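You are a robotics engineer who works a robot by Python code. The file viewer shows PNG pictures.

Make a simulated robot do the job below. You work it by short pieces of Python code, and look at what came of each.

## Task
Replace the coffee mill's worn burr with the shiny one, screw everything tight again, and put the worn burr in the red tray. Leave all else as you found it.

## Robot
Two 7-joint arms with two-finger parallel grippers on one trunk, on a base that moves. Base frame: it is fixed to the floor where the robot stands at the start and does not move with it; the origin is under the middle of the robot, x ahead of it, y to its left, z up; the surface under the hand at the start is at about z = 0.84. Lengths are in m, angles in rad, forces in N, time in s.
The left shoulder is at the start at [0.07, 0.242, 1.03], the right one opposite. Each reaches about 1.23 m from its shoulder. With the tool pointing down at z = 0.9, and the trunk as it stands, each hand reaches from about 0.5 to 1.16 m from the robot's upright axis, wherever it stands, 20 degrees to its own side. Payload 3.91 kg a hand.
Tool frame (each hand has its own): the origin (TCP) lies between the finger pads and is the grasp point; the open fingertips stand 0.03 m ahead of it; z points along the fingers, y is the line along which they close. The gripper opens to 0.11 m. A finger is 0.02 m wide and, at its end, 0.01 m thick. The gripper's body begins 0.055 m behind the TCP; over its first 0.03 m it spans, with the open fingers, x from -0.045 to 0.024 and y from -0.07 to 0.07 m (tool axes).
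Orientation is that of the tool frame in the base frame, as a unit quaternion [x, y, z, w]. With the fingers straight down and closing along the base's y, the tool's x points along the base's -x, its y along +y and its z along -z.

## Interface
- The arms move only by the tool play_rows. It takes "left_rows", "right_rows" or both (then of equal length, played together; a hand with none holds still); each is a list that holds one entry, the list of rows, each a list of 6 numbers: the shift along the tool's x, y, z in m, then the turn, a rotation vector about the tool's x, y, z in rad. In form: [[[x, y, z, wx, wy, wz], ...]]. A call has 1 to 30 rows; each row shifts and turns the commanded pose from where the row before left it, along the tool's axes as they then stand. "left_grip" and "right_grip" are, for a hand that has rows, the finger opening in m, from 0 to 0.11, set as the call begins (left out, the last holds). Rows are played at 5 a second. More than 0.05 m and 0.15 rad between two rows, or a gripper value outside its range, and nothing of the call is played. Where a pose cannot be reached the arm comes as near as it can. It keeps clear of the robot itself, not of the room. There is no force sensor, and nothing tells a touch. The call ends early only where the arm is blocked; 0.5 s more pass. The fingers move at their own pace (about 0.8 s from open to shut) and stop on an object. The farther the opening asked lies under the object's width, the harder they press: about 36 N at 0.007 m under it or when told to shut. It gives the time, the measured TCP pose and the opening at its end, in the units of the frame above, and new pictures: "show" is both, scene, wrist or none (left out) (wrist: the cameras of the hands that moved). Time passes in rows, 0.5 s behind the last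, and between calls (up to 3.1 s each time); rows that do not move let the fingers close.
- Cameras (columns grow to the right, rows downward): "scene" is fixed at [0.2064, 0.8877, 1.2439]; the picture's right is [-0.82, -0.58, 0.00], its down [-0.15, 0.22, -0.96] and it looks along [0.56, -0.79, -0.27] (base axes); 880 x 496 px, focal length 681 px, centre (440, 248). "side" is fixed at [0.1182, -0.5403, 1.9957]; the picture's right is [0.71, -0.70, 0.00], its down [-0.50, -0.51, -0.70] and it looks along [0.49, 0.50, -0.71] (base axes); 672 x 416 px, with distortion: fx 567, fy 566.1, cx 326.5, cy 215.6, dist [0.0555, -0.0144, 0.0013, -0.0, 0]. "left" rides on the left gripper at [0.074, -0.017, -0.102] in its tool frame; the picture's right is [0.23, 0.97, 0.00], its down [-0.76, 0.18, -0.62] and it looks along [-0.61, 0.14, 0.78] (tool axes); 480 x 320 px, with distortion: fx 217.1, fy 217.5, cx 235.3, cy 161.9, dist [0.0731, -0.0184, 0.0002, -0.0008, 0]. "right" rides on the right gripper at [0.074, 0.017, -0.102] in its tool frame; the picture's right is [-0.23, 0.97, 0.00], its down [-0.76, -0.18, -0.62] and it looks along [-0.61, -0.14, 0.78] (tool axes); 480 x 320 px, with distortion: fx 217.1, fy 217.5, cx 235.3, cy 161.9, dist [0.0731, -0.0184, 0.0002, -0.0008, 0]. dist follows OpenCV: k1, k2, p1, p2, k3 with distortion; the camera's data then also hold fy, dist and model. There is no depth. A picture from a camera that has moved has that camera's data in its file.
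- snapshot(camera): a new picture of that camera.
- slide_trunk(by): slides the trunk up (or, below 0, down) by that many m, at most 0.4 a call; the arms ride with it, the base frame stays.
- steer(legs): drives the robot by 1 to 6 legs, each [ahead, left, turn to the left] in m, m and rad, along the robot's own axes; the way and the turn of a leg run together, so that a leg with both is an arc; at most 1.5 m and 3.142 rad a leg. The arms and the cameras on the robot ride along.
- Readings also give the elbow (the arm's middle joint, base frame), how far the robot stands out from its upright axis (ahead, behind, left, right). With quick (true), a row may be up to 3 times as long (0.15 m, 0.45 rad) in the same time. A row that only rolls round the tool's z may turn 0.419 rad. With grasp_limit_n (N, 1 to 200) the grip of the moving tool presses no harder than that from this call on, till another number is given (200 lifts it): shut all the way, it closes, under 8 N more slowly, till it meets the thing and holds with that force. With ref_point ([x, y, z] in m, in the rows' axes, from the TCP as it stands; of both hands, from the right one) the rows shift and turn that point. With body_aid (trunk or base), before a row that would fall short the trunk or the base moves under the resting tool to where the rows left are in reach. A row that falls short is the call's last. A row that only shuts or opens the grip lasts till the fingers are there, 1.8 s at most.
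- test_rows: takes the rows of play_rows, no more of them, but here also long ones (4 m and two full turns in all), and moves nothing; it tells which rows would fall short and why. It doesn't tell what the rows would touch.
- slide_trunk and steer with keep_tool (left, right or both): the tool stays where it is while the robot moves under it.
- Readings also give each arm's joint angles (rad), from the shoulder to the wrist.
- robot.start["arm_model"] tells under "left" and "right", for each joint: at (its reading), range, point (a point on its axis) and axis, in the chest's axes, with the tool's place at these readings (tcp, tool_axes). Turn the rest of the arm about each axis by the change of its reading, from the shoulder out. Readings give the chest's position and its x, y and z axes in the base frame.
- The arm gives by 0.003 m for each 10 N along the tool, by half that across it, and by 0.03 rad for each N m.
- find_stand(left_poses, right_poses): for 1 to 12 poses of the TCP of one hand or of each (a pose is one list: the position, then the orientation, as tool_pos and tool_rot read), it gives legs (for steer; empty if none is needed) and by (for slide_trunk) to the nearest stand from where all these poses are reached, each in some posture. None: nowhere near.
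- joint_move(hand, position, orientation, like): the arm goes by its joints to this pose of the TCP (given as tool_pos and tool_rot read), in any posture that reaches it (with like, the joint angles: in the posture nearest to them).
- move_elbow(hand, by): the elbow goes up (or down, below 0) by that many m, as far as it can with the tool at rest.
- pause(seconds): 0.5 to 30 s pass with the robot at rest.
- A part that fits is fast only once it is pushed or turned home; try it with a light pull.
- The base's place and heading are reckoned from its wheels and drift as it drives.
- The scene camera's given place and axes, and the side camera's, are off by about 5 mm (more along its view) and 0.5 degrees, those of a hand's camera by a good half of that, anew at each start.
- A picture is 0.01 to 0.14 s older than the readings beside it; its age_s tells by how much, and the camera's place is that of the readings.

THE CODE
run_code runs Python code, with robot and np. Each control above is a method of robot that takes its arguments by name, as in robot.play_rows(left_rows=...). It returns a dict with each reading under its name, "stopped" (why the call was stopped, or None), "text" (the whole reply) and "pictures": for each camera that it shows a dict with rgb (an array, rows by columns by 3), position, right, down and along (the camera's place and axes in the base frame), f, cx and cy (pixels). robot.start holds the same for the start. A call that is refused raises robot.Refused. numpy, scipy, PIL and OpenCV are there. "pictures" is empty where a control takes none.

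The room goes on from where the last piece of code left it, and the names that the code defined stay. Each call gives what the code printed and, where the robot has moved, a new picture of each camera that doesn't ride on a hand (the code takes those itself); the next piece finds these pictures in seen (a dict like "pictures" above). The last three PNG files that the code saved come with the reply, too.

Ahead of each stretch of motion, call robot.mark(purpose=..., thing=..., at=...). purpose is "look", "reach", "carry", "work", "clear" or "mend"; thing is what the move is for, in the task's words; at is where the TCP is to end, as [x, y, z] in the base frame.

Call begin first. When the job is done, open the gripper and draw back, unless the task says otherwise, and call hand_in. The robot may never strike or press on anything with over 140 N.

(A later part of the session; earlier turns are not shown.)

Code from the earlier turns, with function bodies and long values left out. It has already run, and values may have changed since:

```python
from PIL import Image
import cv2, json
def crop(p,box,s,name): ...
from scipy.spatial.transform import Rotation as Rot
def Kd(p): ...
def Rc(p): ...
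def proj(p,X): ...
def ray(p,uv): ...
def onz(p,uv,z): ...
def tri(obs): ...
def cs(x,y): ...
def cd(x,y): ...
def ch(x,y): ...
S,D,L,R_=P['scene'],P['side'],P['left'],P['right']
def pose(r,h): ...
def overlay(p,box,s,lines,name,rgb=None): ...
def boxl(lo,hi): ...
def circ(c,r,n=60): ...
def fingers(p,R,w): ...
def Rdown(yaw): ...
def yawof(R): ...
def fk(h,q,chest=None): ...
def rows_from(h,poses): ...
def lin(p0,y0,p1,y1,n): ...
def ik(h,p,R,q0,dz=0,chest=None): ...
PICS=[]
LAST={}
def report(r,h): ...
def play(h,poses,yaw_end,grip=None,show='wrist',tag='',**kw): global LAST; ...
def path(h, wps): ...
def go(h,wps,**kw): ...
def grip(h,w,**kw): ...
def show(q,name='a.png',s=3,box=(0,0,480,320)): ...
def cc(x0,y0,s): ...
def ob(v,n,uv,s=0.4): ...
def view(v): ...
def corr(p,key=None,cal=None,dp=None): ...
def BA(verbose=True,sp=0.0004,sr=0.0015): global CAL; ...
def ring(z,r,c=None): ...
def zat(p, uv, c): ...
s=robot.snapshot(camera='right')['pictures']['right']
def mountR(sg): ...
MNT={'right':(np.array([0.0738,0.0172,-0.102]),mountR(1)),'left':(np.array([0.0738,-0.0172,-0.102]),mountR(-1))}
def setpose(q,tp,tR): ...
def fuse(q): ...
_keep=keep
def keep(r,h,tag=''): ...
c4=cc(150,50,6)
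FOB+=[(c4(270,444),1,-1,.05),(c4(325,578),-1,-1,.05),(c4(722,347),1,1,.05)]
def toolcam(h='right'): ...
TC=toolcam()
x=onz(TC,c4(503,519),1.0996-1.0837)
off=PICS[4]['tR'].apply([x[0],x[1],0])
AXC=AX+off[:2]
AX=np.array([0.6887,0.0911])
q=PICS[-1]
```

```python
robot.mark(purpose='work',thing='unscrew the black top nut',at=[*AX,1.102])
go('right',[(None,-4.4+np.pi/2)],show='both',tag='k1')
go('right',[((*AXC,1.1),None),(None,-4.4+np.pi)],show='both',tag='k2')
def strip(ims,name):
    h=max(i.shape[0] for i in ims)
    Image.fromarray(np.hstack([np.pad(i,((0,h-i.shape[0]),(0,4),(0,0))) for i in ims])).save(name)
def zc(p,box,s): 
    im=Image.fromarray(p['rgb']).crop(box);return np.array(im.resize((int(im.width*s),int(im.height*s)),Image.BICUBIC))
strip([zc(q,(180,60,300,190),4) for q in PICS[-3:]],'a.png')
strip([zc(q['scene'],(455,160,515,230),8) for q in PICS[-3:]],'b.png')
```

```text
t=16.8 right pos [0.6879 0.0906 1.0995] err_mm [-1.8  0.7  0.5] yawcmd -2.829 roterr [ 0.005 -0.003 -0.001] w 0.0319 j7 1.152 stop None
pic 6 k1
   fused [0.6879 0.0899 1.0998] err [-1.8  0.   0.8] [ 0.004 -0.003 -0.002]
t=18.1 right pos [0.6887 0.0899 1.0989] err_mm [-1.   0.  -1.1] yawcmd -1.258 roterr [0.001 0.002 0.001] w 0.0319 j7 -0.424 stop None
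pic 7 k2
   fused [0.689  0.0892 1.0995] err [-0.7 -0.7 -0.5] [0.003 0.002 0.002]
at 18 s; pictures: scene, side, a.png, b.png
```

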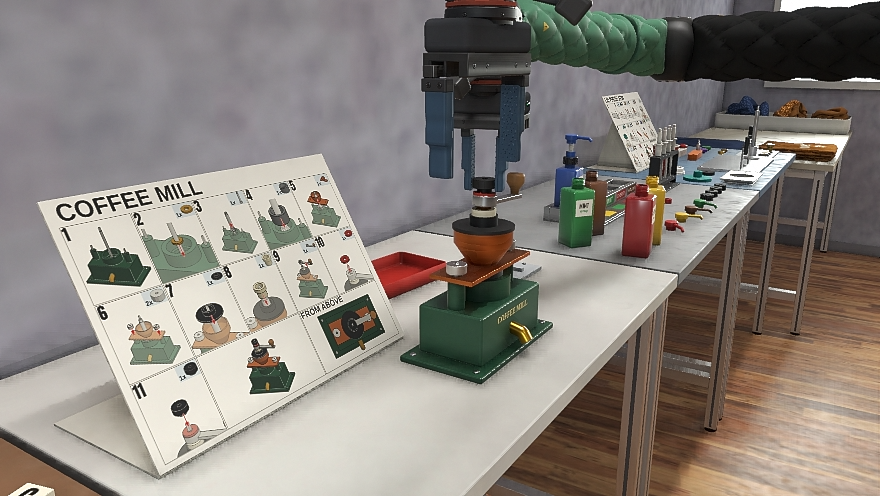

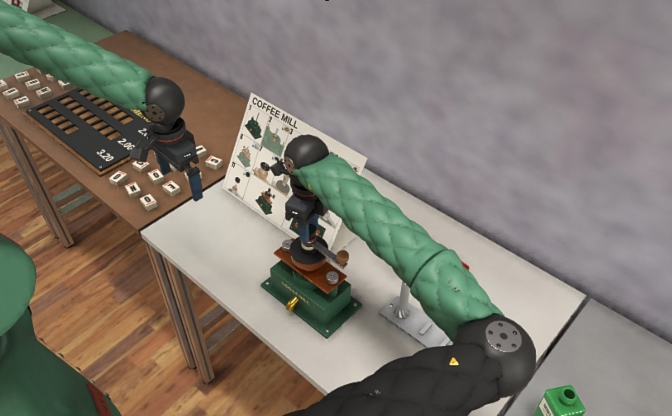

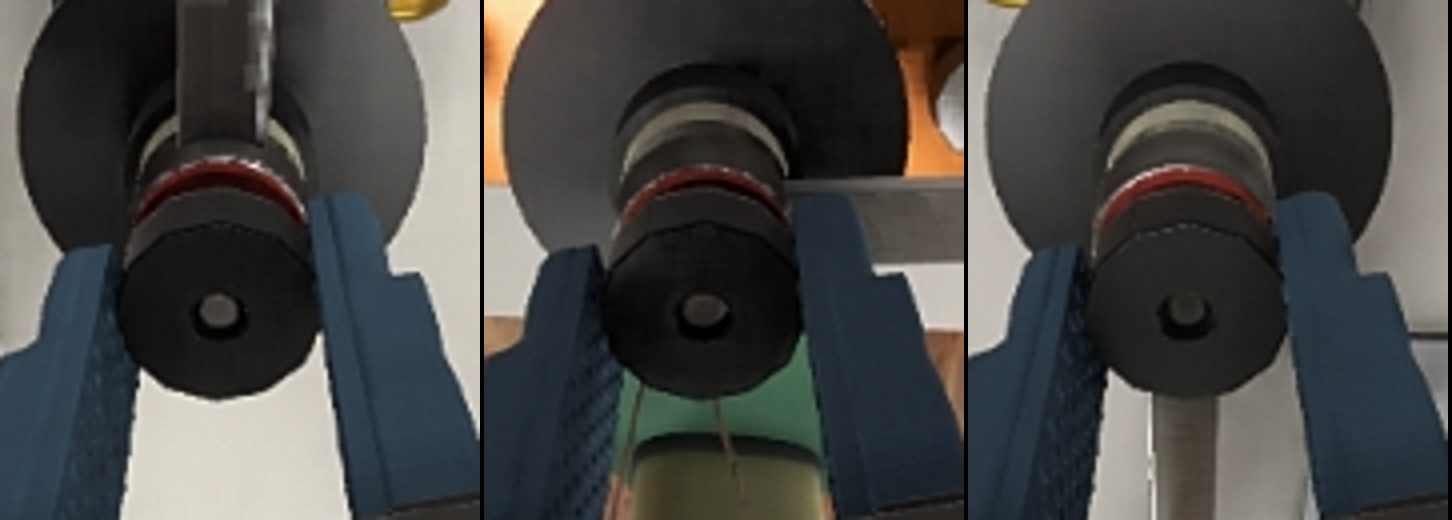

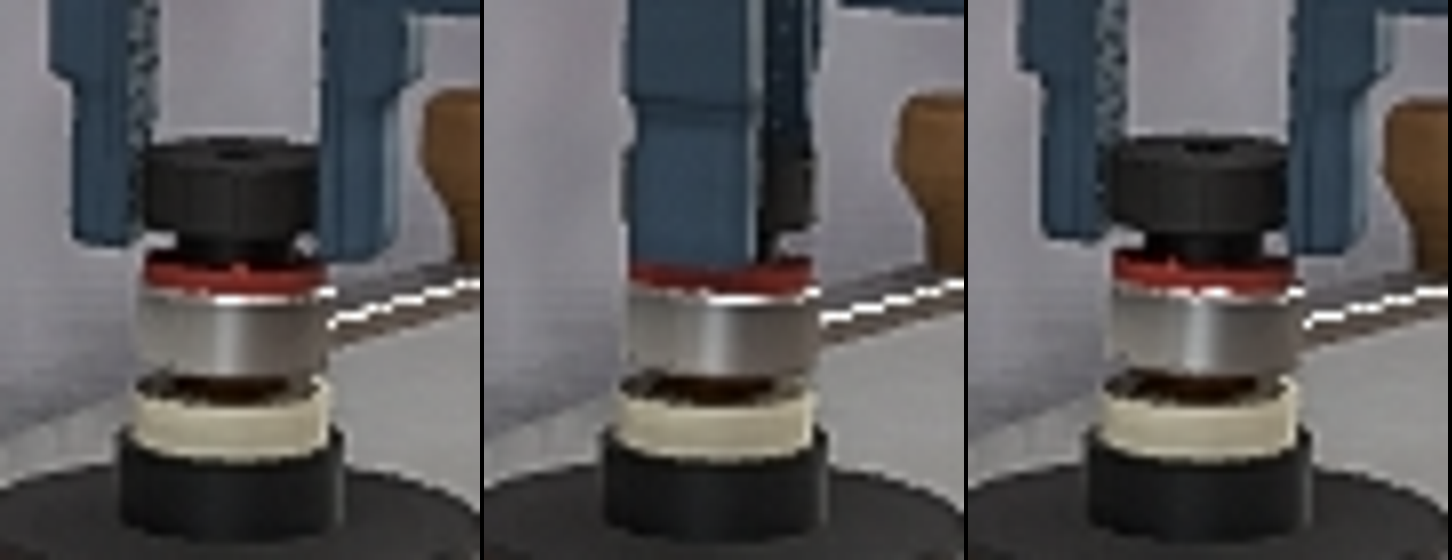

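```python
go('right',[((*AXC,1.102),None),(None,1.10)],show='both',tag='k3')
def avg(cam,n=4):
    ps=[robot.snapshot(camera=cam)['pictures'][cam] for _ in range(n)]
    q=dict(ps[-1]);q['rgb']=np.mean([p['rgb'] for p in ps],0).round().astype(np.uint8);return q
def vshift(a,b,box):
    # shift of patch from picture a to b, px
    A=cv2.cvtColor(a['rgb'],cv2.COLOR_RGB2GRAY).astype(np.float32);B=cv2.cvtColor(b['rgb'],cv2.COLOR_RGB2GRAY).astype(np.float32)
    x0,y0,x1,y1=box;return A[y0:y1,x0:x1].mean(1).round(),B[y0:y1,x0:x1].mean(1).round()
strip([zc(q,(180,60,300,190),4) for q in [PICS[5],PICS[-1]]],'a.png')
strip([zc(q['scene'],(455,160,515,230),10) for q in [PICS[5],PICS[-1]]],'b.png')
for q in PICS[4:]: print(q['tag'],vshift(q['scene'],q['scene'],(482,171,487,183))[0])
```

```text
t=20.0 right pos [0.6897 0.0907 1.0993] err_mm [ 0.   0.8 -2.7] yawcmd 1.100 roterr [-0.004 -0.    -0.002] w 0.0319 j7 -2.775 stop None
pic 8 k3
   fused [0.6894 0.0912 1.0996] err [-0.3  1.3 -2.4] [-0.004 -0.    -0.002]
knob_pre [136. 135. 134. 134. 136. 154.  48.  41.  21.  55.  41.  36.]
knob_grip [136. 136. 135. 135. 135. 153.  45.  37.  20.  51.  40.  37.]
k1 [56. 52. 42. 51. 50. 57. 62. 62. 62. 62. 62. 61.]
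k2 [137. 136. 135. 135. 141. 124.  41.  13.  49.  52.  38.  40.]
k3 [62. 60. 54. 55. 60. 41. 41. 39. 45. 45. 43. 43.]
at 20 s; pictures: scene, side, a.png, b.png
```

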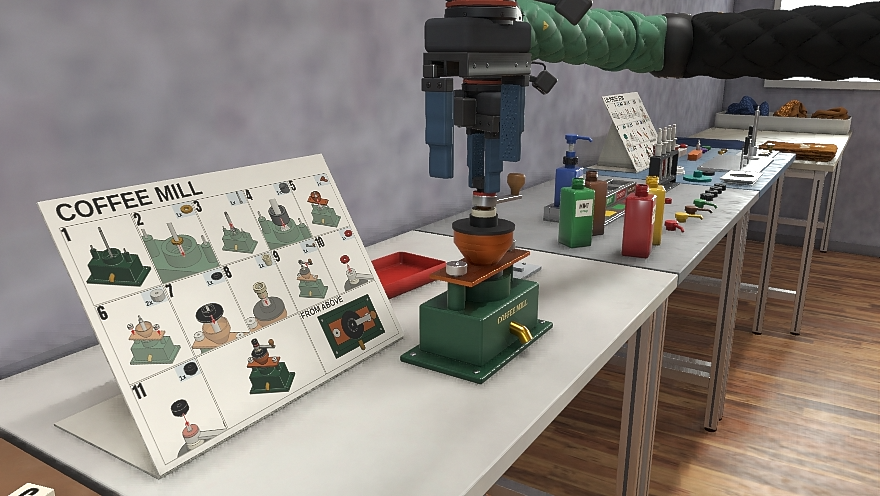

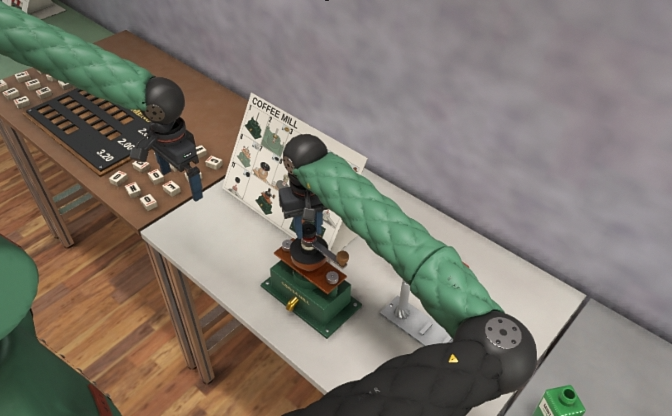

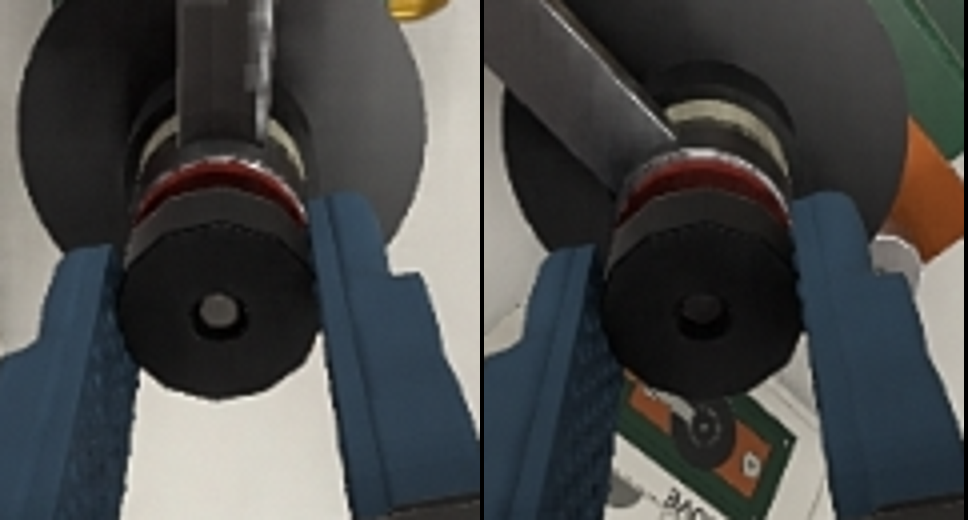

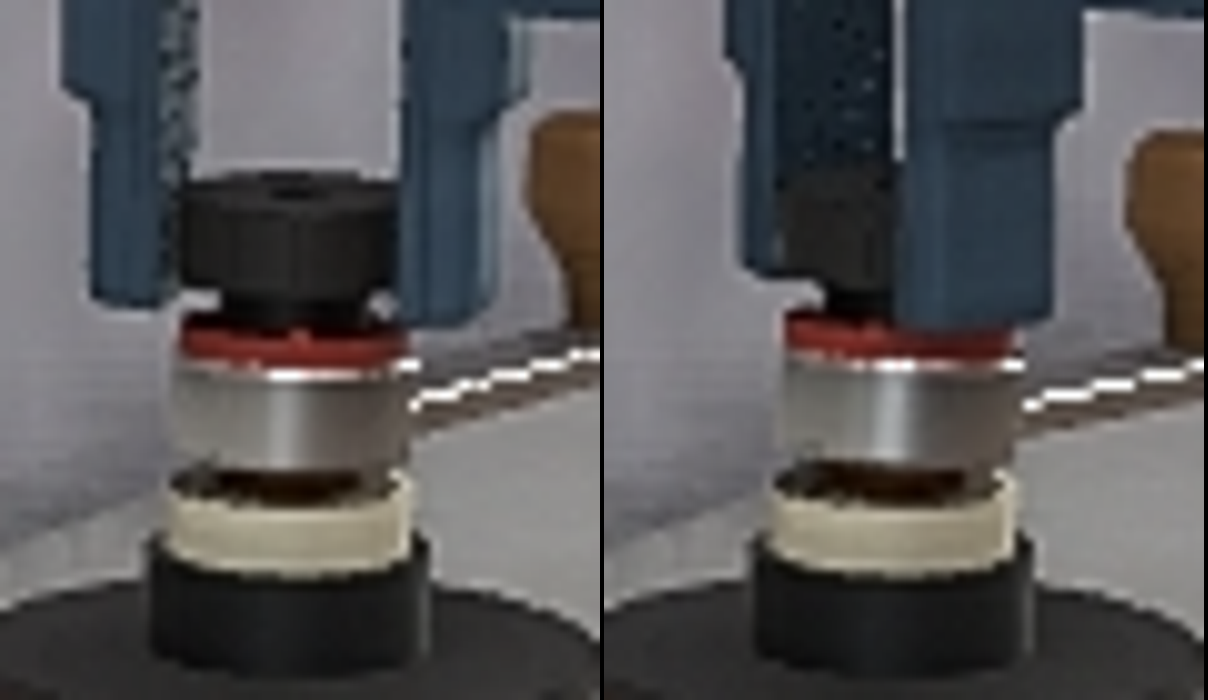

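```python
YA,YB=1.10-11*np.pi/6,1.10
def unscrew_stroke(c,z,ya,yb,wopen,rise,tag):
    grip('right',wopen,show=None)
    go('right',[((*c,z),None),(None,ya)],show='both',tag=tag+'_open')
    grip('right',0.0,show=None)
    z0=LAST['right_tool_pos'][2]
    go('right',[((*c,z+rise*.6),None),(None,(ya+yb)/2),((*c,z+rise),None),(None,yb)],show='both',tag=tag)
    return PICS[-1]['tp'][2]-(z+rise)
e=unscrew_stroke(AXC,1.1005,YA,YB,0.044,0.004,'k4');print(e)
strip([zc(q,(180,60,300,190),4) for q in [PICS[5],PICS[-2],PICS[-1]]],'a.png')
strip([zc(q['scene'],(455,160,515,230),8) for q in [PICS[5],PICS[-2],PICS[-1]]],'b.png')
```

```text
t=21.0 right pos [0.6887 0.0912 1.1025] err_mm [-1.   1.3  0.5] yawcmd 1.100 roterr [-0.004 -0.    -0.002] w 0.0441 j7 -2.777 stop None
t=24.7 right pos [0.6895 0.0898 1.0991] err_mm [-0.2 -0.1 -1.4] yawcmd -4.660 roterr [ 0.    -0.008  0.001] w 0.0441 j7 2.981 stop None
pic 9 k4_open
   fused [0.6894 0.0896 1.1001] err [-0.3 -0.3 -0.4] [-0.    -0.008  0.   ]
t=25.6 right pos [0.6889 0.0899 1.1009] err_mm [-0.8  0.   0.4] yawcmd -4.660 roterr [-0.001 -0.001  0.004] w 0.0319 j7 2.978 stop None
t=29.8 right pos [0.6888 0.089  1.1014] err_mm [-0.9 -0.9 -3.1] yawcmd 1.100 roterr [-0.003 -0.002  0.003] w 0.0319 j7 -2.78 stop None
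pic 10 k4
   fused [0.6893 0.0892 1.1014] err [-0.4 -0.7 -3.1] [-0.005 -0.002  0.003]
-0.00313351502675574
at 30 s; pictures: scene, side, a.png, b.png
```

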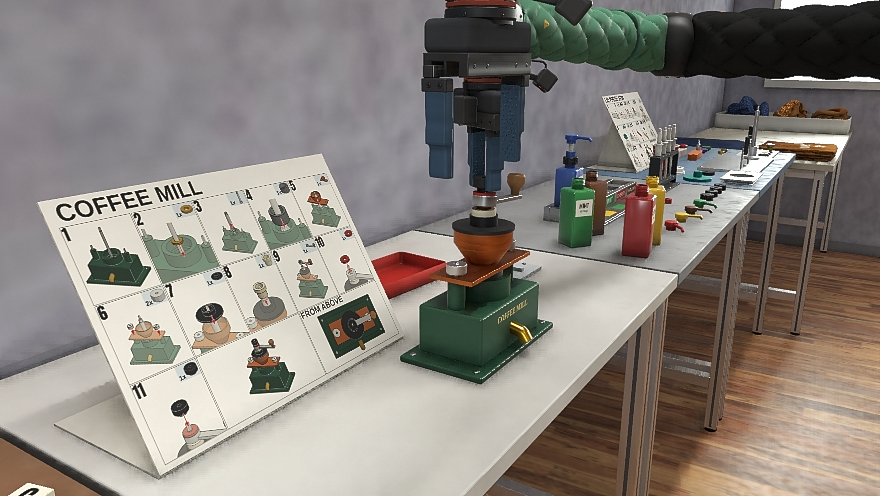

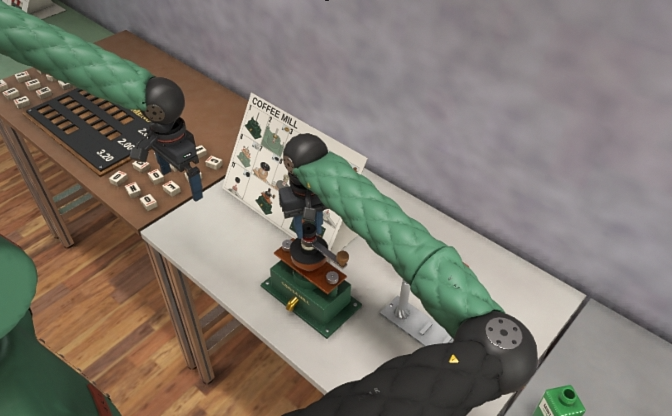

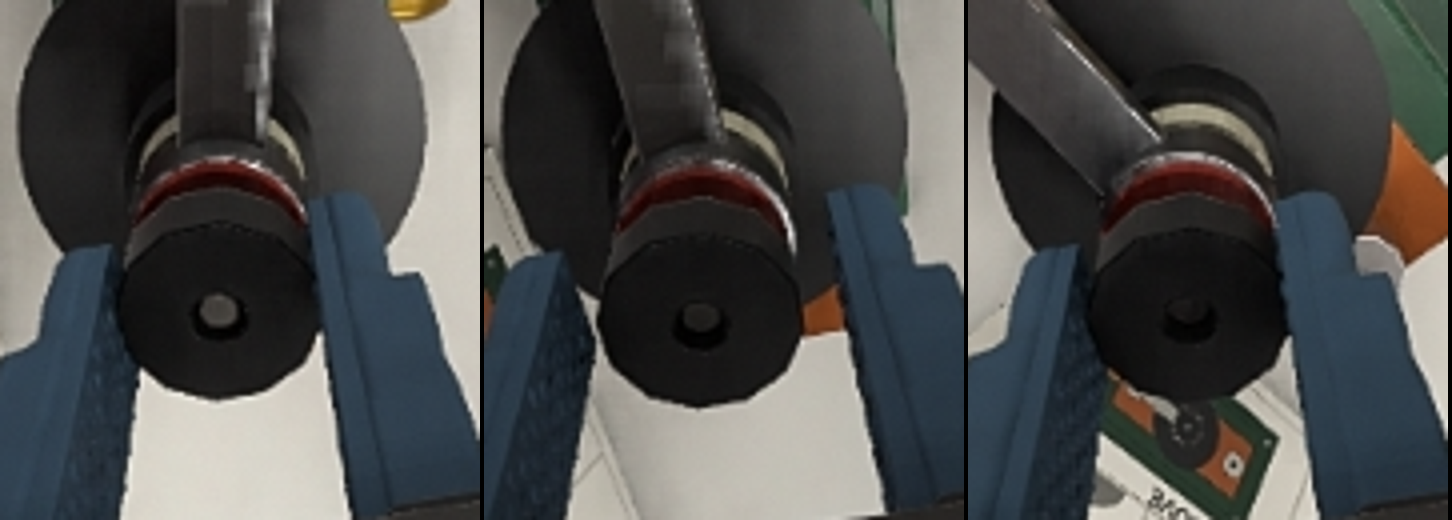

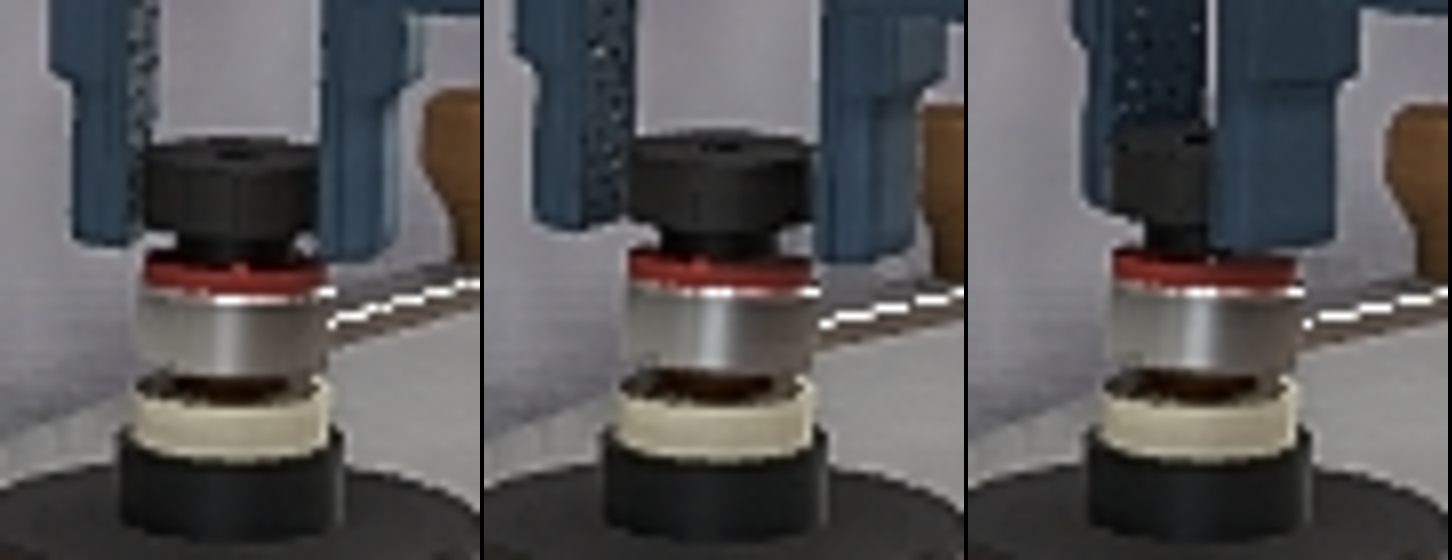

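```python
zk=1.1018;nst=2
for i in range(3):
    e=unscrew_stroke(AXC,zk,YA,YB,0.044,0.004,f'k{5+i}');nst+=1;print('== lag',e)
    if e>-0.0015:break
    zk+=0.00135
strip([zc(q,(180,60,300,190),4) for q in [PICS[5],PICS[-2],PICS[-1]]],'a.png')
strip([zc(q['scene'],(455,160,515,230),8) for q in [PICS[5],PICS[-2],PICS[-1]]],'b.png')
```

```text
t=30.3 right pos [0.6885 0.0896 1.1059] err_mm [-1.2 -0.3  1.4] yawcmd 1.100 roterr [ 0.    -0.012  0.008] w 0.0439 j7 -2.782 stop None
t=34.1 right pos [0.6891 0.0904 1.1012] err_mm [-0.6  0.5 -0.6] yawcmd -4.660 roterr [ 0.    -0.006 -0.003] w 0.0439 j7 2.983 stop None
pic 11 k5_open
   fused [0.6887 0.0908 1.1018] err [-1.   0.9 -0. ] [-0.001 -0.006 -0.002]
t=35.0 right pos [0.6891 0.0907 1.102 ] err_mm [-0.6  0.8  0.2] yawcmd -4.660 roterr [-0.003 -0.003 -0.003] w 0.0319 j7 2.985 stop None
t=39.0 right pos [0.6892 0.0905 1.1029] err_mm [-0.5  0.6 -2.9] yawcmd 1.100 roterr [ 0.001 -0.002 -0.002] w 0.0319 j7 -2.777 stop None
pic 12 k5
   fused [0.6897 0.0906 1.1038] err [ 0.   0.7 -2. ] [ 0.    -0.001 -0.003]
== lag -0.002013289803346918
t=40.5 right pos [0.6884 0.0901 1.1064] err_mm [-1.3  0.2  0.6] yawcmd 1.100 roterr [-0.002 -0.001 -0.002] w 0.0438 j7 -2.777 stop None
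t=44.3 right pos [0.689  0.0895 1.1047] err_mm [-0.7 -0.4  1.6] yawcmd -4.660 roterr [ 0.     0.    -0.002] w 0.0438 j7 2.981 stop None
pic 13 k6_open
   fused [0.6895 0.0898 1.1046] err [-0.2 -0.1  1.4] [-0.     0.001 -0.002]
t=45.0 right pos [0.6889 0.0895 1.1043] err_mm [-0.8 -0.4  1.2] yawcmd -4.660 roterr [-0.001 -0.001 -0.002] w 0.0318 j7 2.983 stop None
t=49.0 right pos [0.6895 0.0904 1.1038] err_mm [-0.2  0.5 -3.3] yawcmd 1.100 roterr [0.002 0.001 0.003] w 0.0318 j7 -2.779 stop None
pic 14 k6
   fused [0.6894 0.0905 1.1045] err [-0.3  0.6 -2.6] [0.001 0.001 0.003]
== lag -0.0026438506875865464
t=50.0 right pos [0.6884 0.0898 1.1075] err_mm [-1.3 -0.1  0.4] yawcmd 1.100 roterr [0.001 0.003 0.003] w 0.0439 j7 -2.782 stop None
t=53.7 right pos [0.6889 0.0906 1.1046] err_mm [-0.8  0.7  0.1] yawcmd -4.660 roterr [-0.004 -0.002 -0.006] w 0.0439 j7 2.986 stop None
pic 15 k7_open
   fused [0.6888 0.0914 1.1052] err [-0.9  1.5  0.7] [-0.004 -0.002 -0.007]
t=54.4 right pos [0.689  0.0902 1.1054] err_mm [-0.7  0.3  0.9] yawcmd -4.660 roterr [-0.003 -0.003 -0.002] w 0.032 j7 2.983 stop None
t=58.5 right pos [0.6891 0.09   1.1084] err_mm [-0.6  0.1 -0.1] yawcmd 1.100 roterr [ 0.003 -0.001  0.001] w 0.032 j7 -2.78 stop None
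pic 16 k7
   fused [0.6891 0.0908 1.109 ] err [-0.6  0.9  0.5] [0.002 0.001 0.001]
== lag 0.0005320880587755816
at 58 s; pictures: scene, side, a.png, b.png
```

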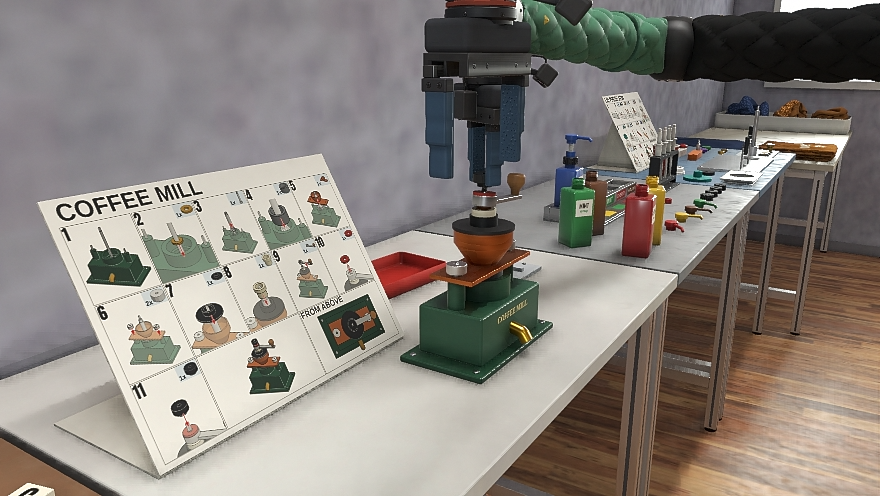

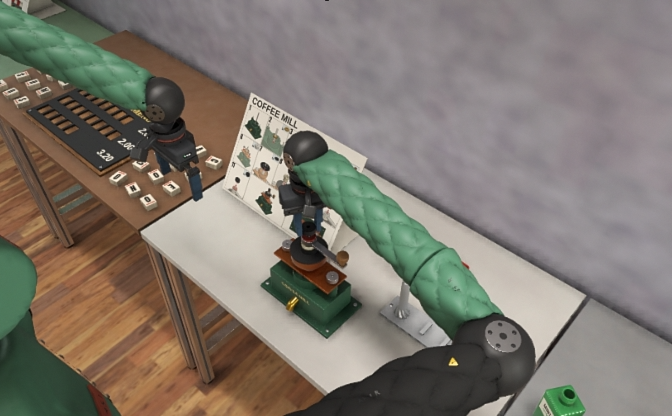

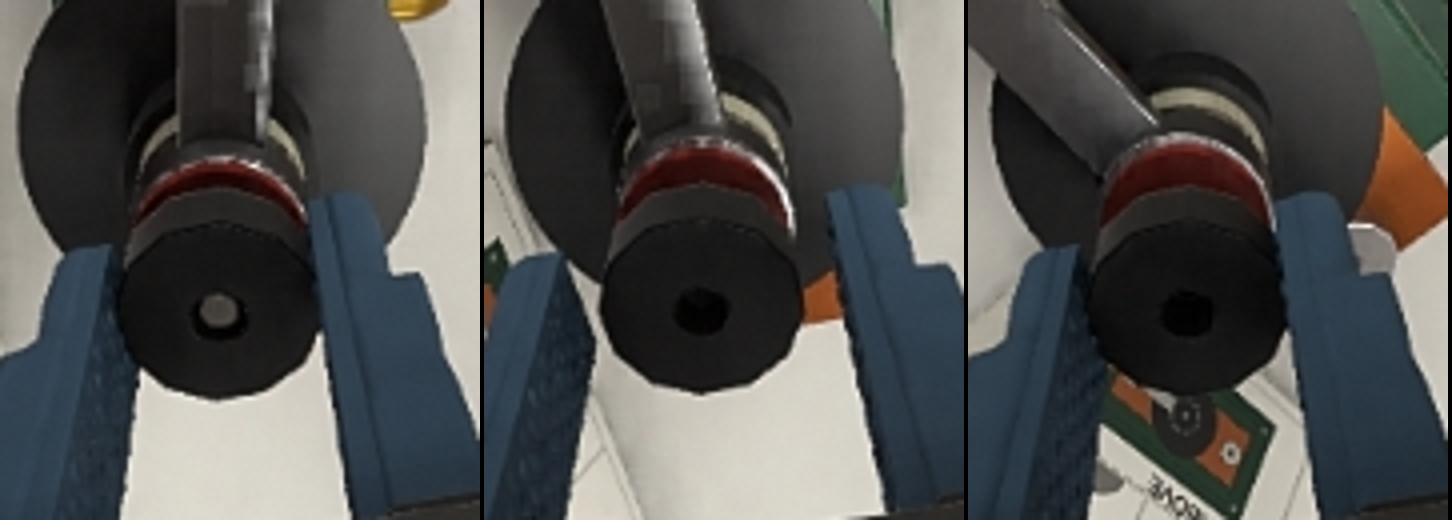

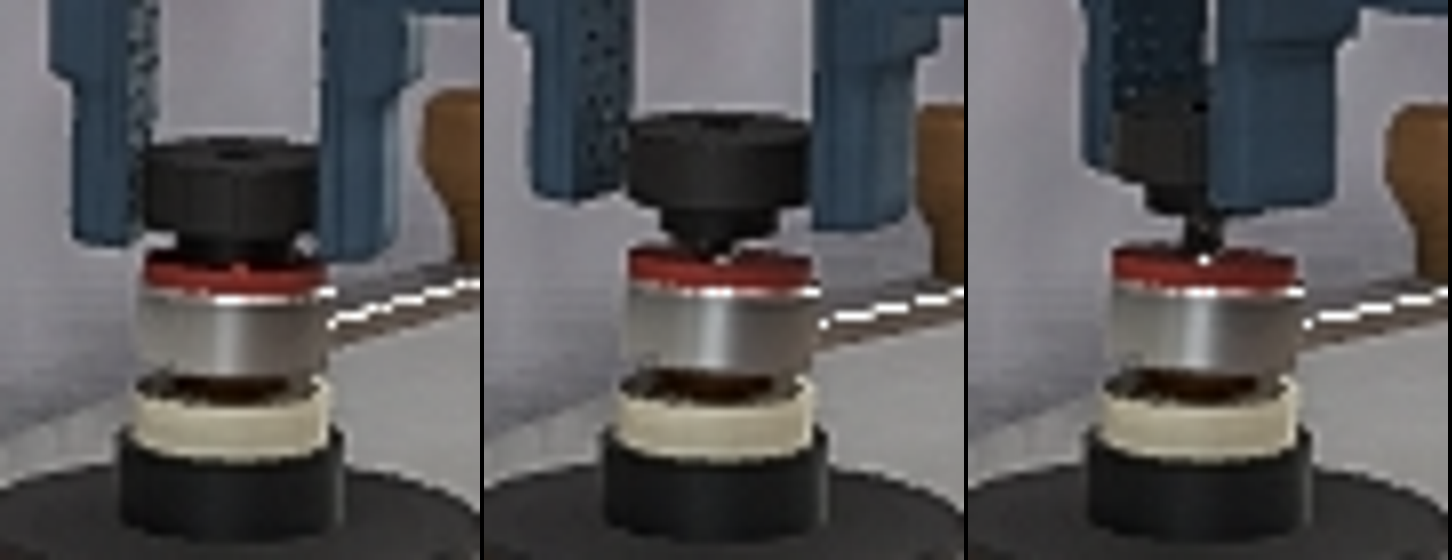

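```python
AX=np.array([0.689,0.0906]);OFF=np.array([-0.0007,0.0005])
robot.mark(purpose='carry',thing='black top nut, to the table',at=[0.585,-0.125,0.876])
go('right',[((*AXC,1.125),None,0.008),((*AXC,1.142),None,0.017),((0.61,0.0,1.14),0.6),((0.585,-0.10,1.0),0.1),((0.585,-0.125,0.92),-0.1,0.03),((0.585,-0.125,0.888),None,0.012)],show='both',tag='knob_above')
q=PICS[-1];show(q,'a.png')
crop(q['scene'],(560,200,680,320),8,'b.png')
crop(avg('scene'),(445,168,525,258),12,'c.png')
```

```text
t=63.3 right pos [ 0.5855 -0.1243  0.8885] err_mm [0.5 0.7 0.5] yawcmd -0.100 roterr [0.    0.002 0.006] w 0.032 j7 -1.66 stop None
pic 17 knob_above
   fused [ 0.586  -0.1238  0.8882] err [1.  1.2 0.2] [0.001 0.002 0.005]
at 63 s; pictures: scene, side, a.png, b.png, c.png
```

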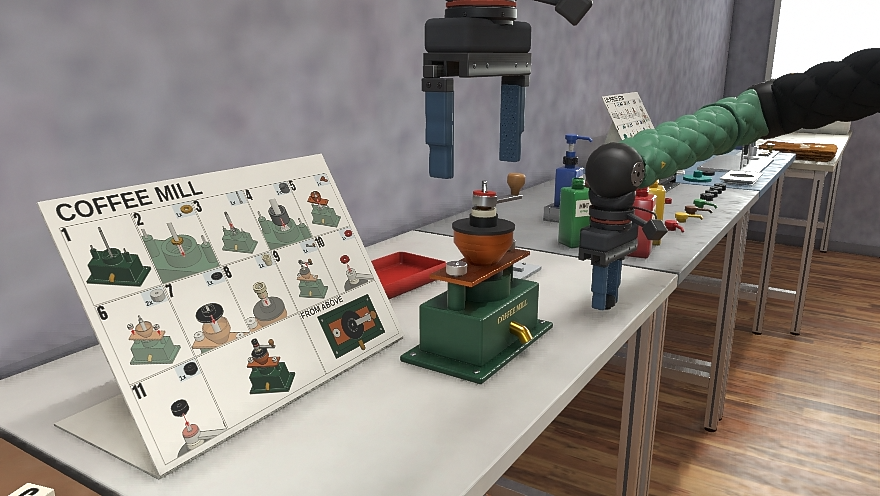

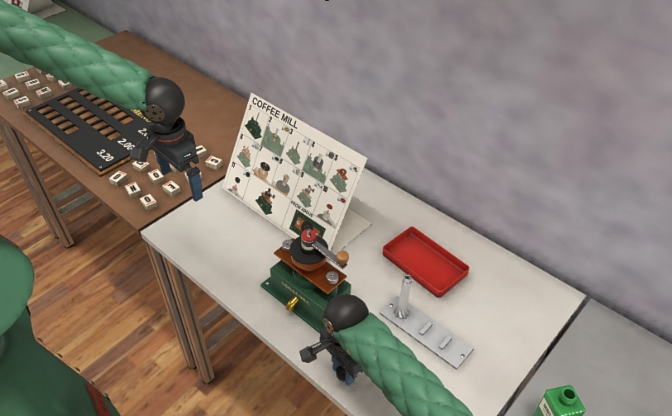

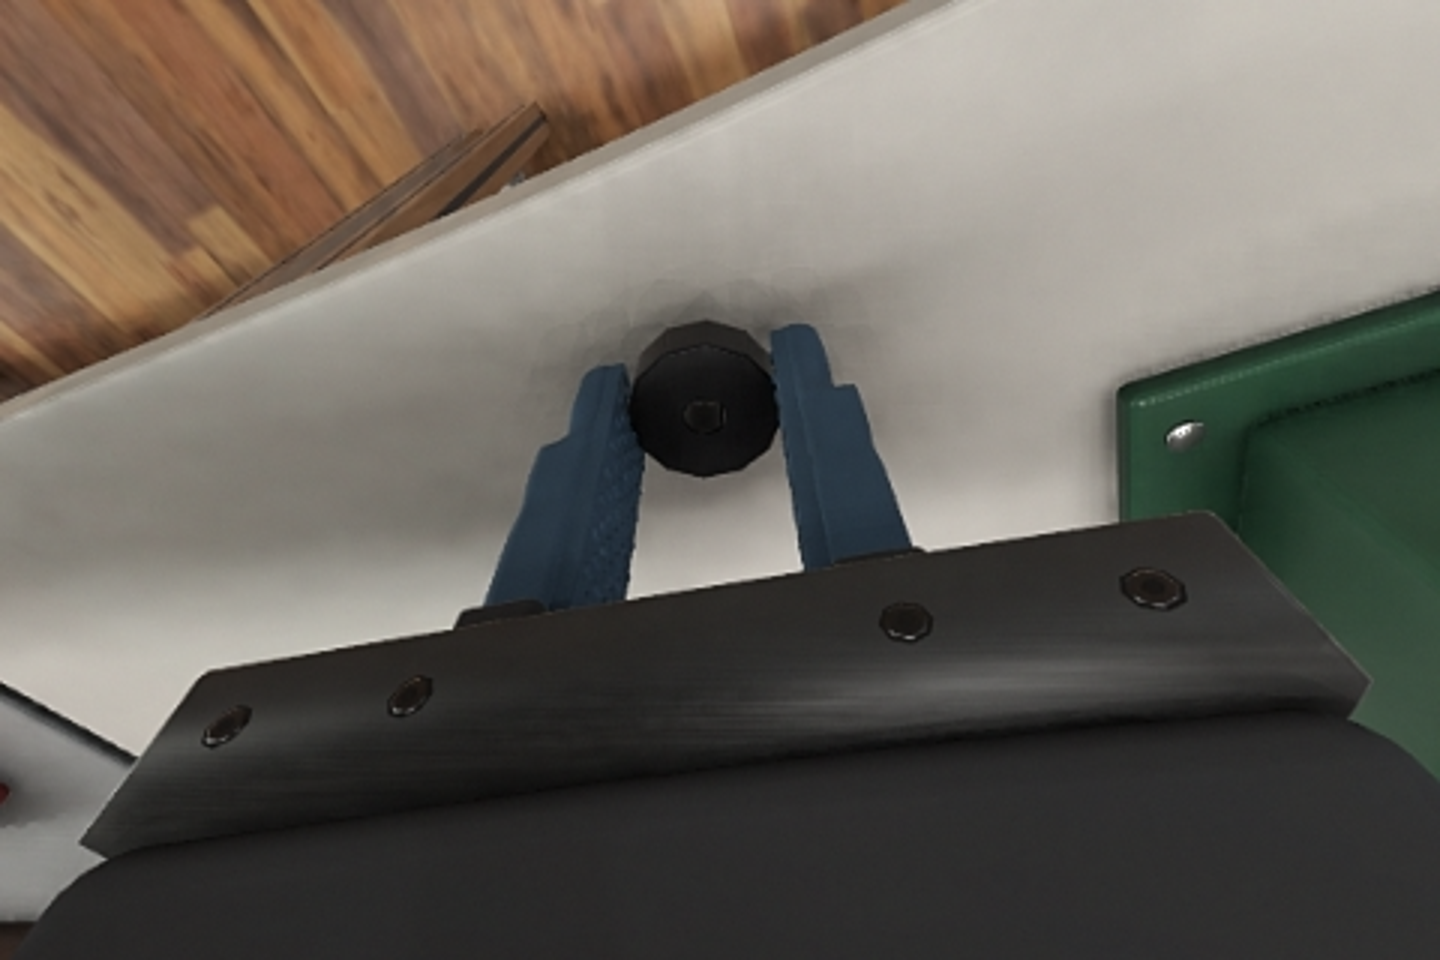

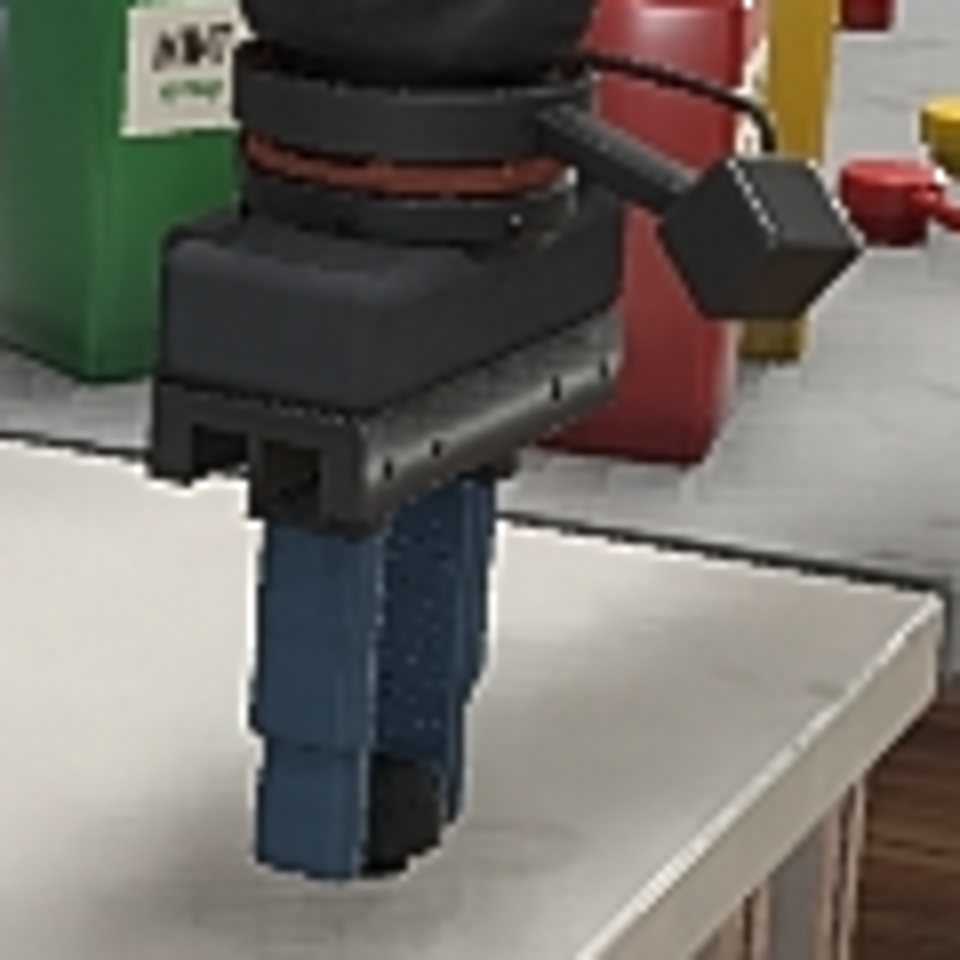

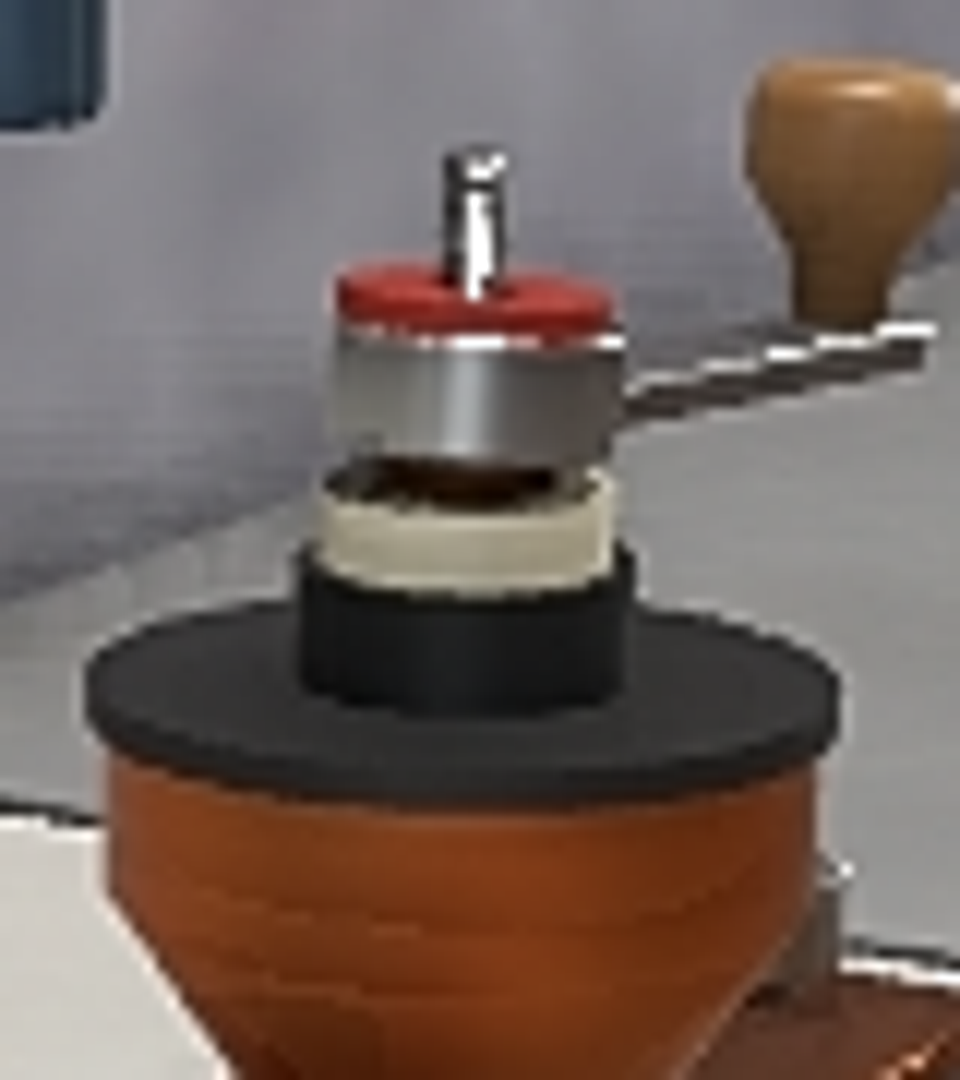

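```python
def touch(xy,z,zmin,step=0.002,thr=0.0015,v=0.005,tag='touch'):
    while True:
        go('right',[((*xy,z),None,v)],show='both',tag=tag)
        e=PICS[-1]['tp'][2]-z
        if e>thr or z<=zmin+1e-9: return z,PICS[-1]['tp'][2]
        z=max(zmin,z-step)
print(touch((0.585,-0.125),0.8745,0.868,step=0.003))
show(PICS[-1],'a.png',6,(150,50,330,200));crop(PICS[-1]['scene'],(560,240,660,330),8,'b.png')
```

```text
t=64.2 right pos [ 0.5841 -0.1242  0.8738] err_mm [-0.9  0.8 -0.7] yawcmd -0.100 roterr [0.002 0.002 0.006] w 0.032 j7 -1.662 stop None
pic 18 touch
   fused [ 0.5845 -0.1241  0.8745] err [-0.5  0.9  0. ] [0.002 0.002 0.004]
t=64.6 right pos [ 0.584  -0.1241  0.8737] err_mm [-1.   0.9  2.2] yawcmd -0.100 roterr [0.    0.002 0.006] w 0.032 j7 -1.662 stop None
pic 19 touch
   fused [ 0.5844 -0.124   0.8744] err [-0.6  1.   2.9] [0.    0.002 0.004]
(0.8715, np.float64(0.874415633697548))
at 65 s; pictures: scene, side, a.png, b.png
```

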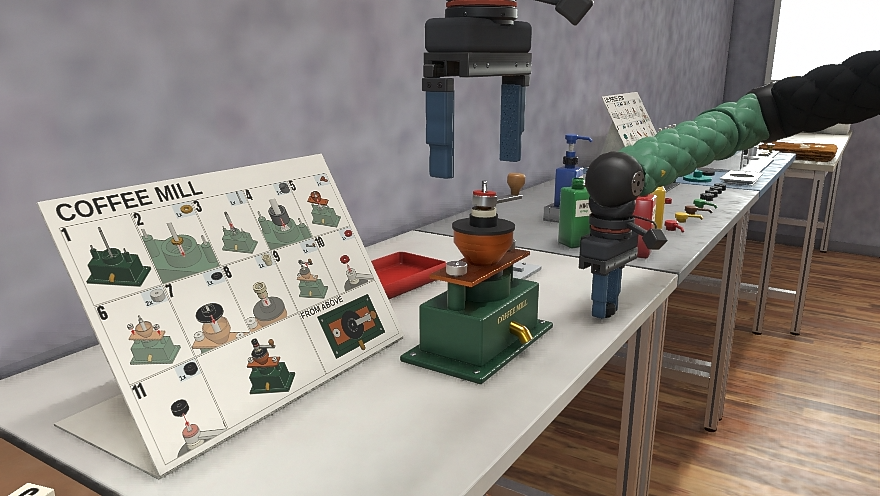

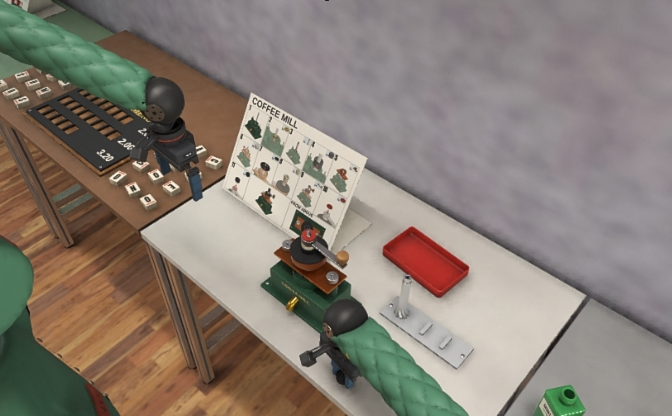

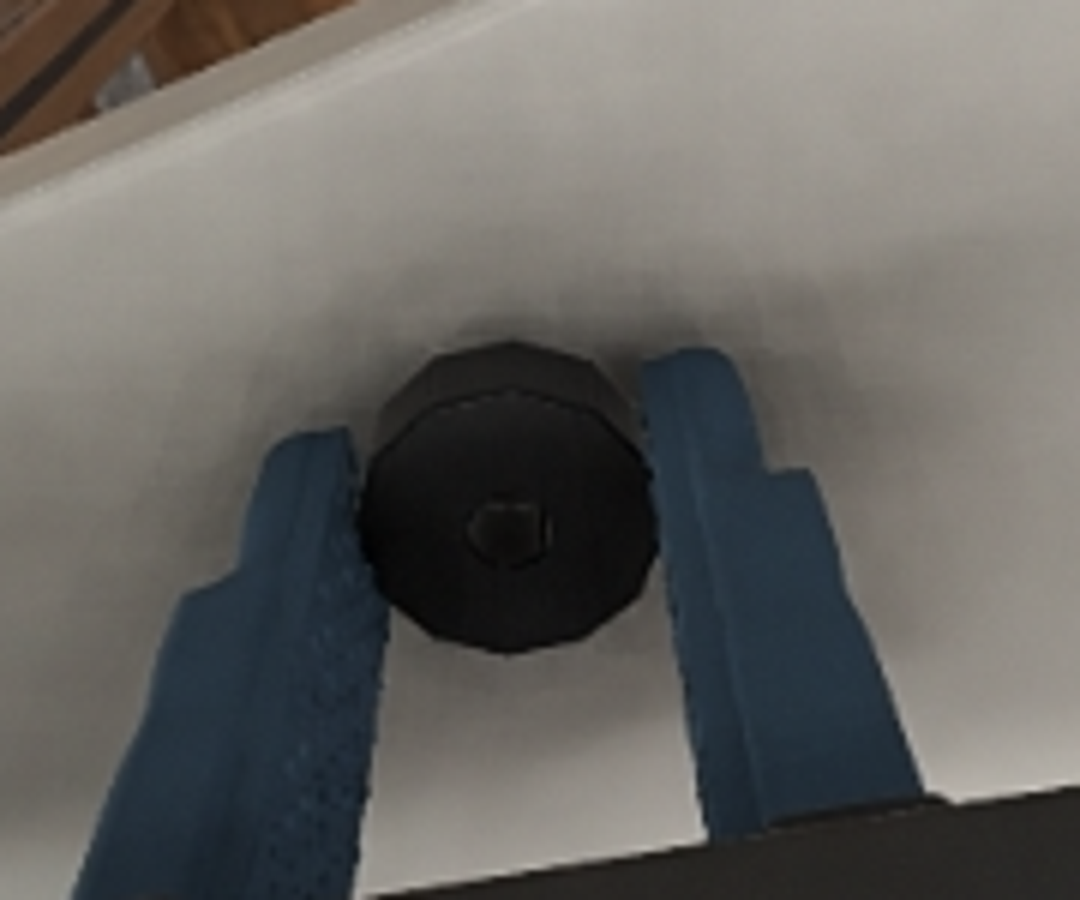

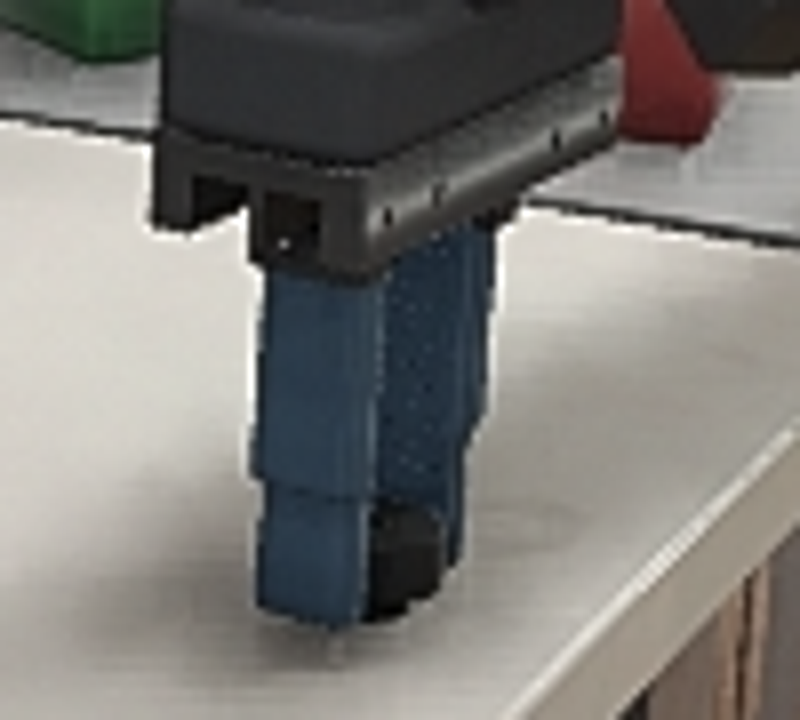

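```python
PARK={'knob':((0.585,-0.125,0.8742),-0.1)}
YW=-1.522
robot.mark(purpose='clear',thing='black top nut',at=[0.585,-0.125,0.92])
go('right',[((0.585,-0.125,0.8738),None)],show=None)
grip('right',0.046,show='wrist',tag='knob_released')
robot.mark(purpose='reach',thing='red washer',at=[*AXC,1.092])
go('right',[((0.585,-0.125,0.905),None,0.016),((0.59,-0.09,1.03),-0.6),((0.62,0.02,1.135),-1.2),((*AXC,1.135),YW,0.025),((*AXC,1.12),None,0.01)],show='both',tag='washer_above')
go('right',[((*AXC,1.0935),None,0.007)],show='both',tag='washer_pre')
strip([zc(q,(180,50,310,190),4) for q in PICS[-3:]],'a.png')
crop(avg('scene'),(450,168,520,228),16,'b.png')
```

```text
t=65.1 right pos [ 0.5845 -0.1238  0.8737] err_mm [-0.5  1.2 -0.1] yawcmd -0.100 roterr [0.    0.002 0.006] w 0.032 j7 -1.663 stop None
t=65.7 right pos [ 0.5845 -0.1237  0.8735] err_mm [-0.5  1.3 -0.3] yawcmd -0.100 roterr [ 0.006 -0.004  0.004] w 0.0457 j7 -1.662 stop None
pic 20 knob_released
   fused [ 0.5849 -0.1234  0.8737] err [-0.1  1.6 -0.1] [ 0.005 -0.004  0.004]
t=70.1 right pos [0.6895 0.091  1.1208] err_mm [-0.2  1.1  0.8] yawcmd -1.522 roterr [ 0.    -0.006 -0.001] w 0.0457 j7 -0.155 stop None
pic 21 washer_above
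   fused [0.6898 0.0911 1.1205] err [0.2 1.2 0.5] [ 0.002 -0.006 -0.002]
t=71.9 right pos [0.6879 0.0914 1.093 ] err_mm [-1.8  1.5 -0.5] yawcmd -1.522 roterr [ 0.    -0.006 -0.001] w 0.0457 j7 -0.157 stop None
pic 22 washer_pre
   fused [0.6882 0.0907 1.0938] err [-1.5  0.8  0.3] [ 0.002 -0.006 -0.003]
at 72 s; pictures: scene, side, a.png, b.png
```

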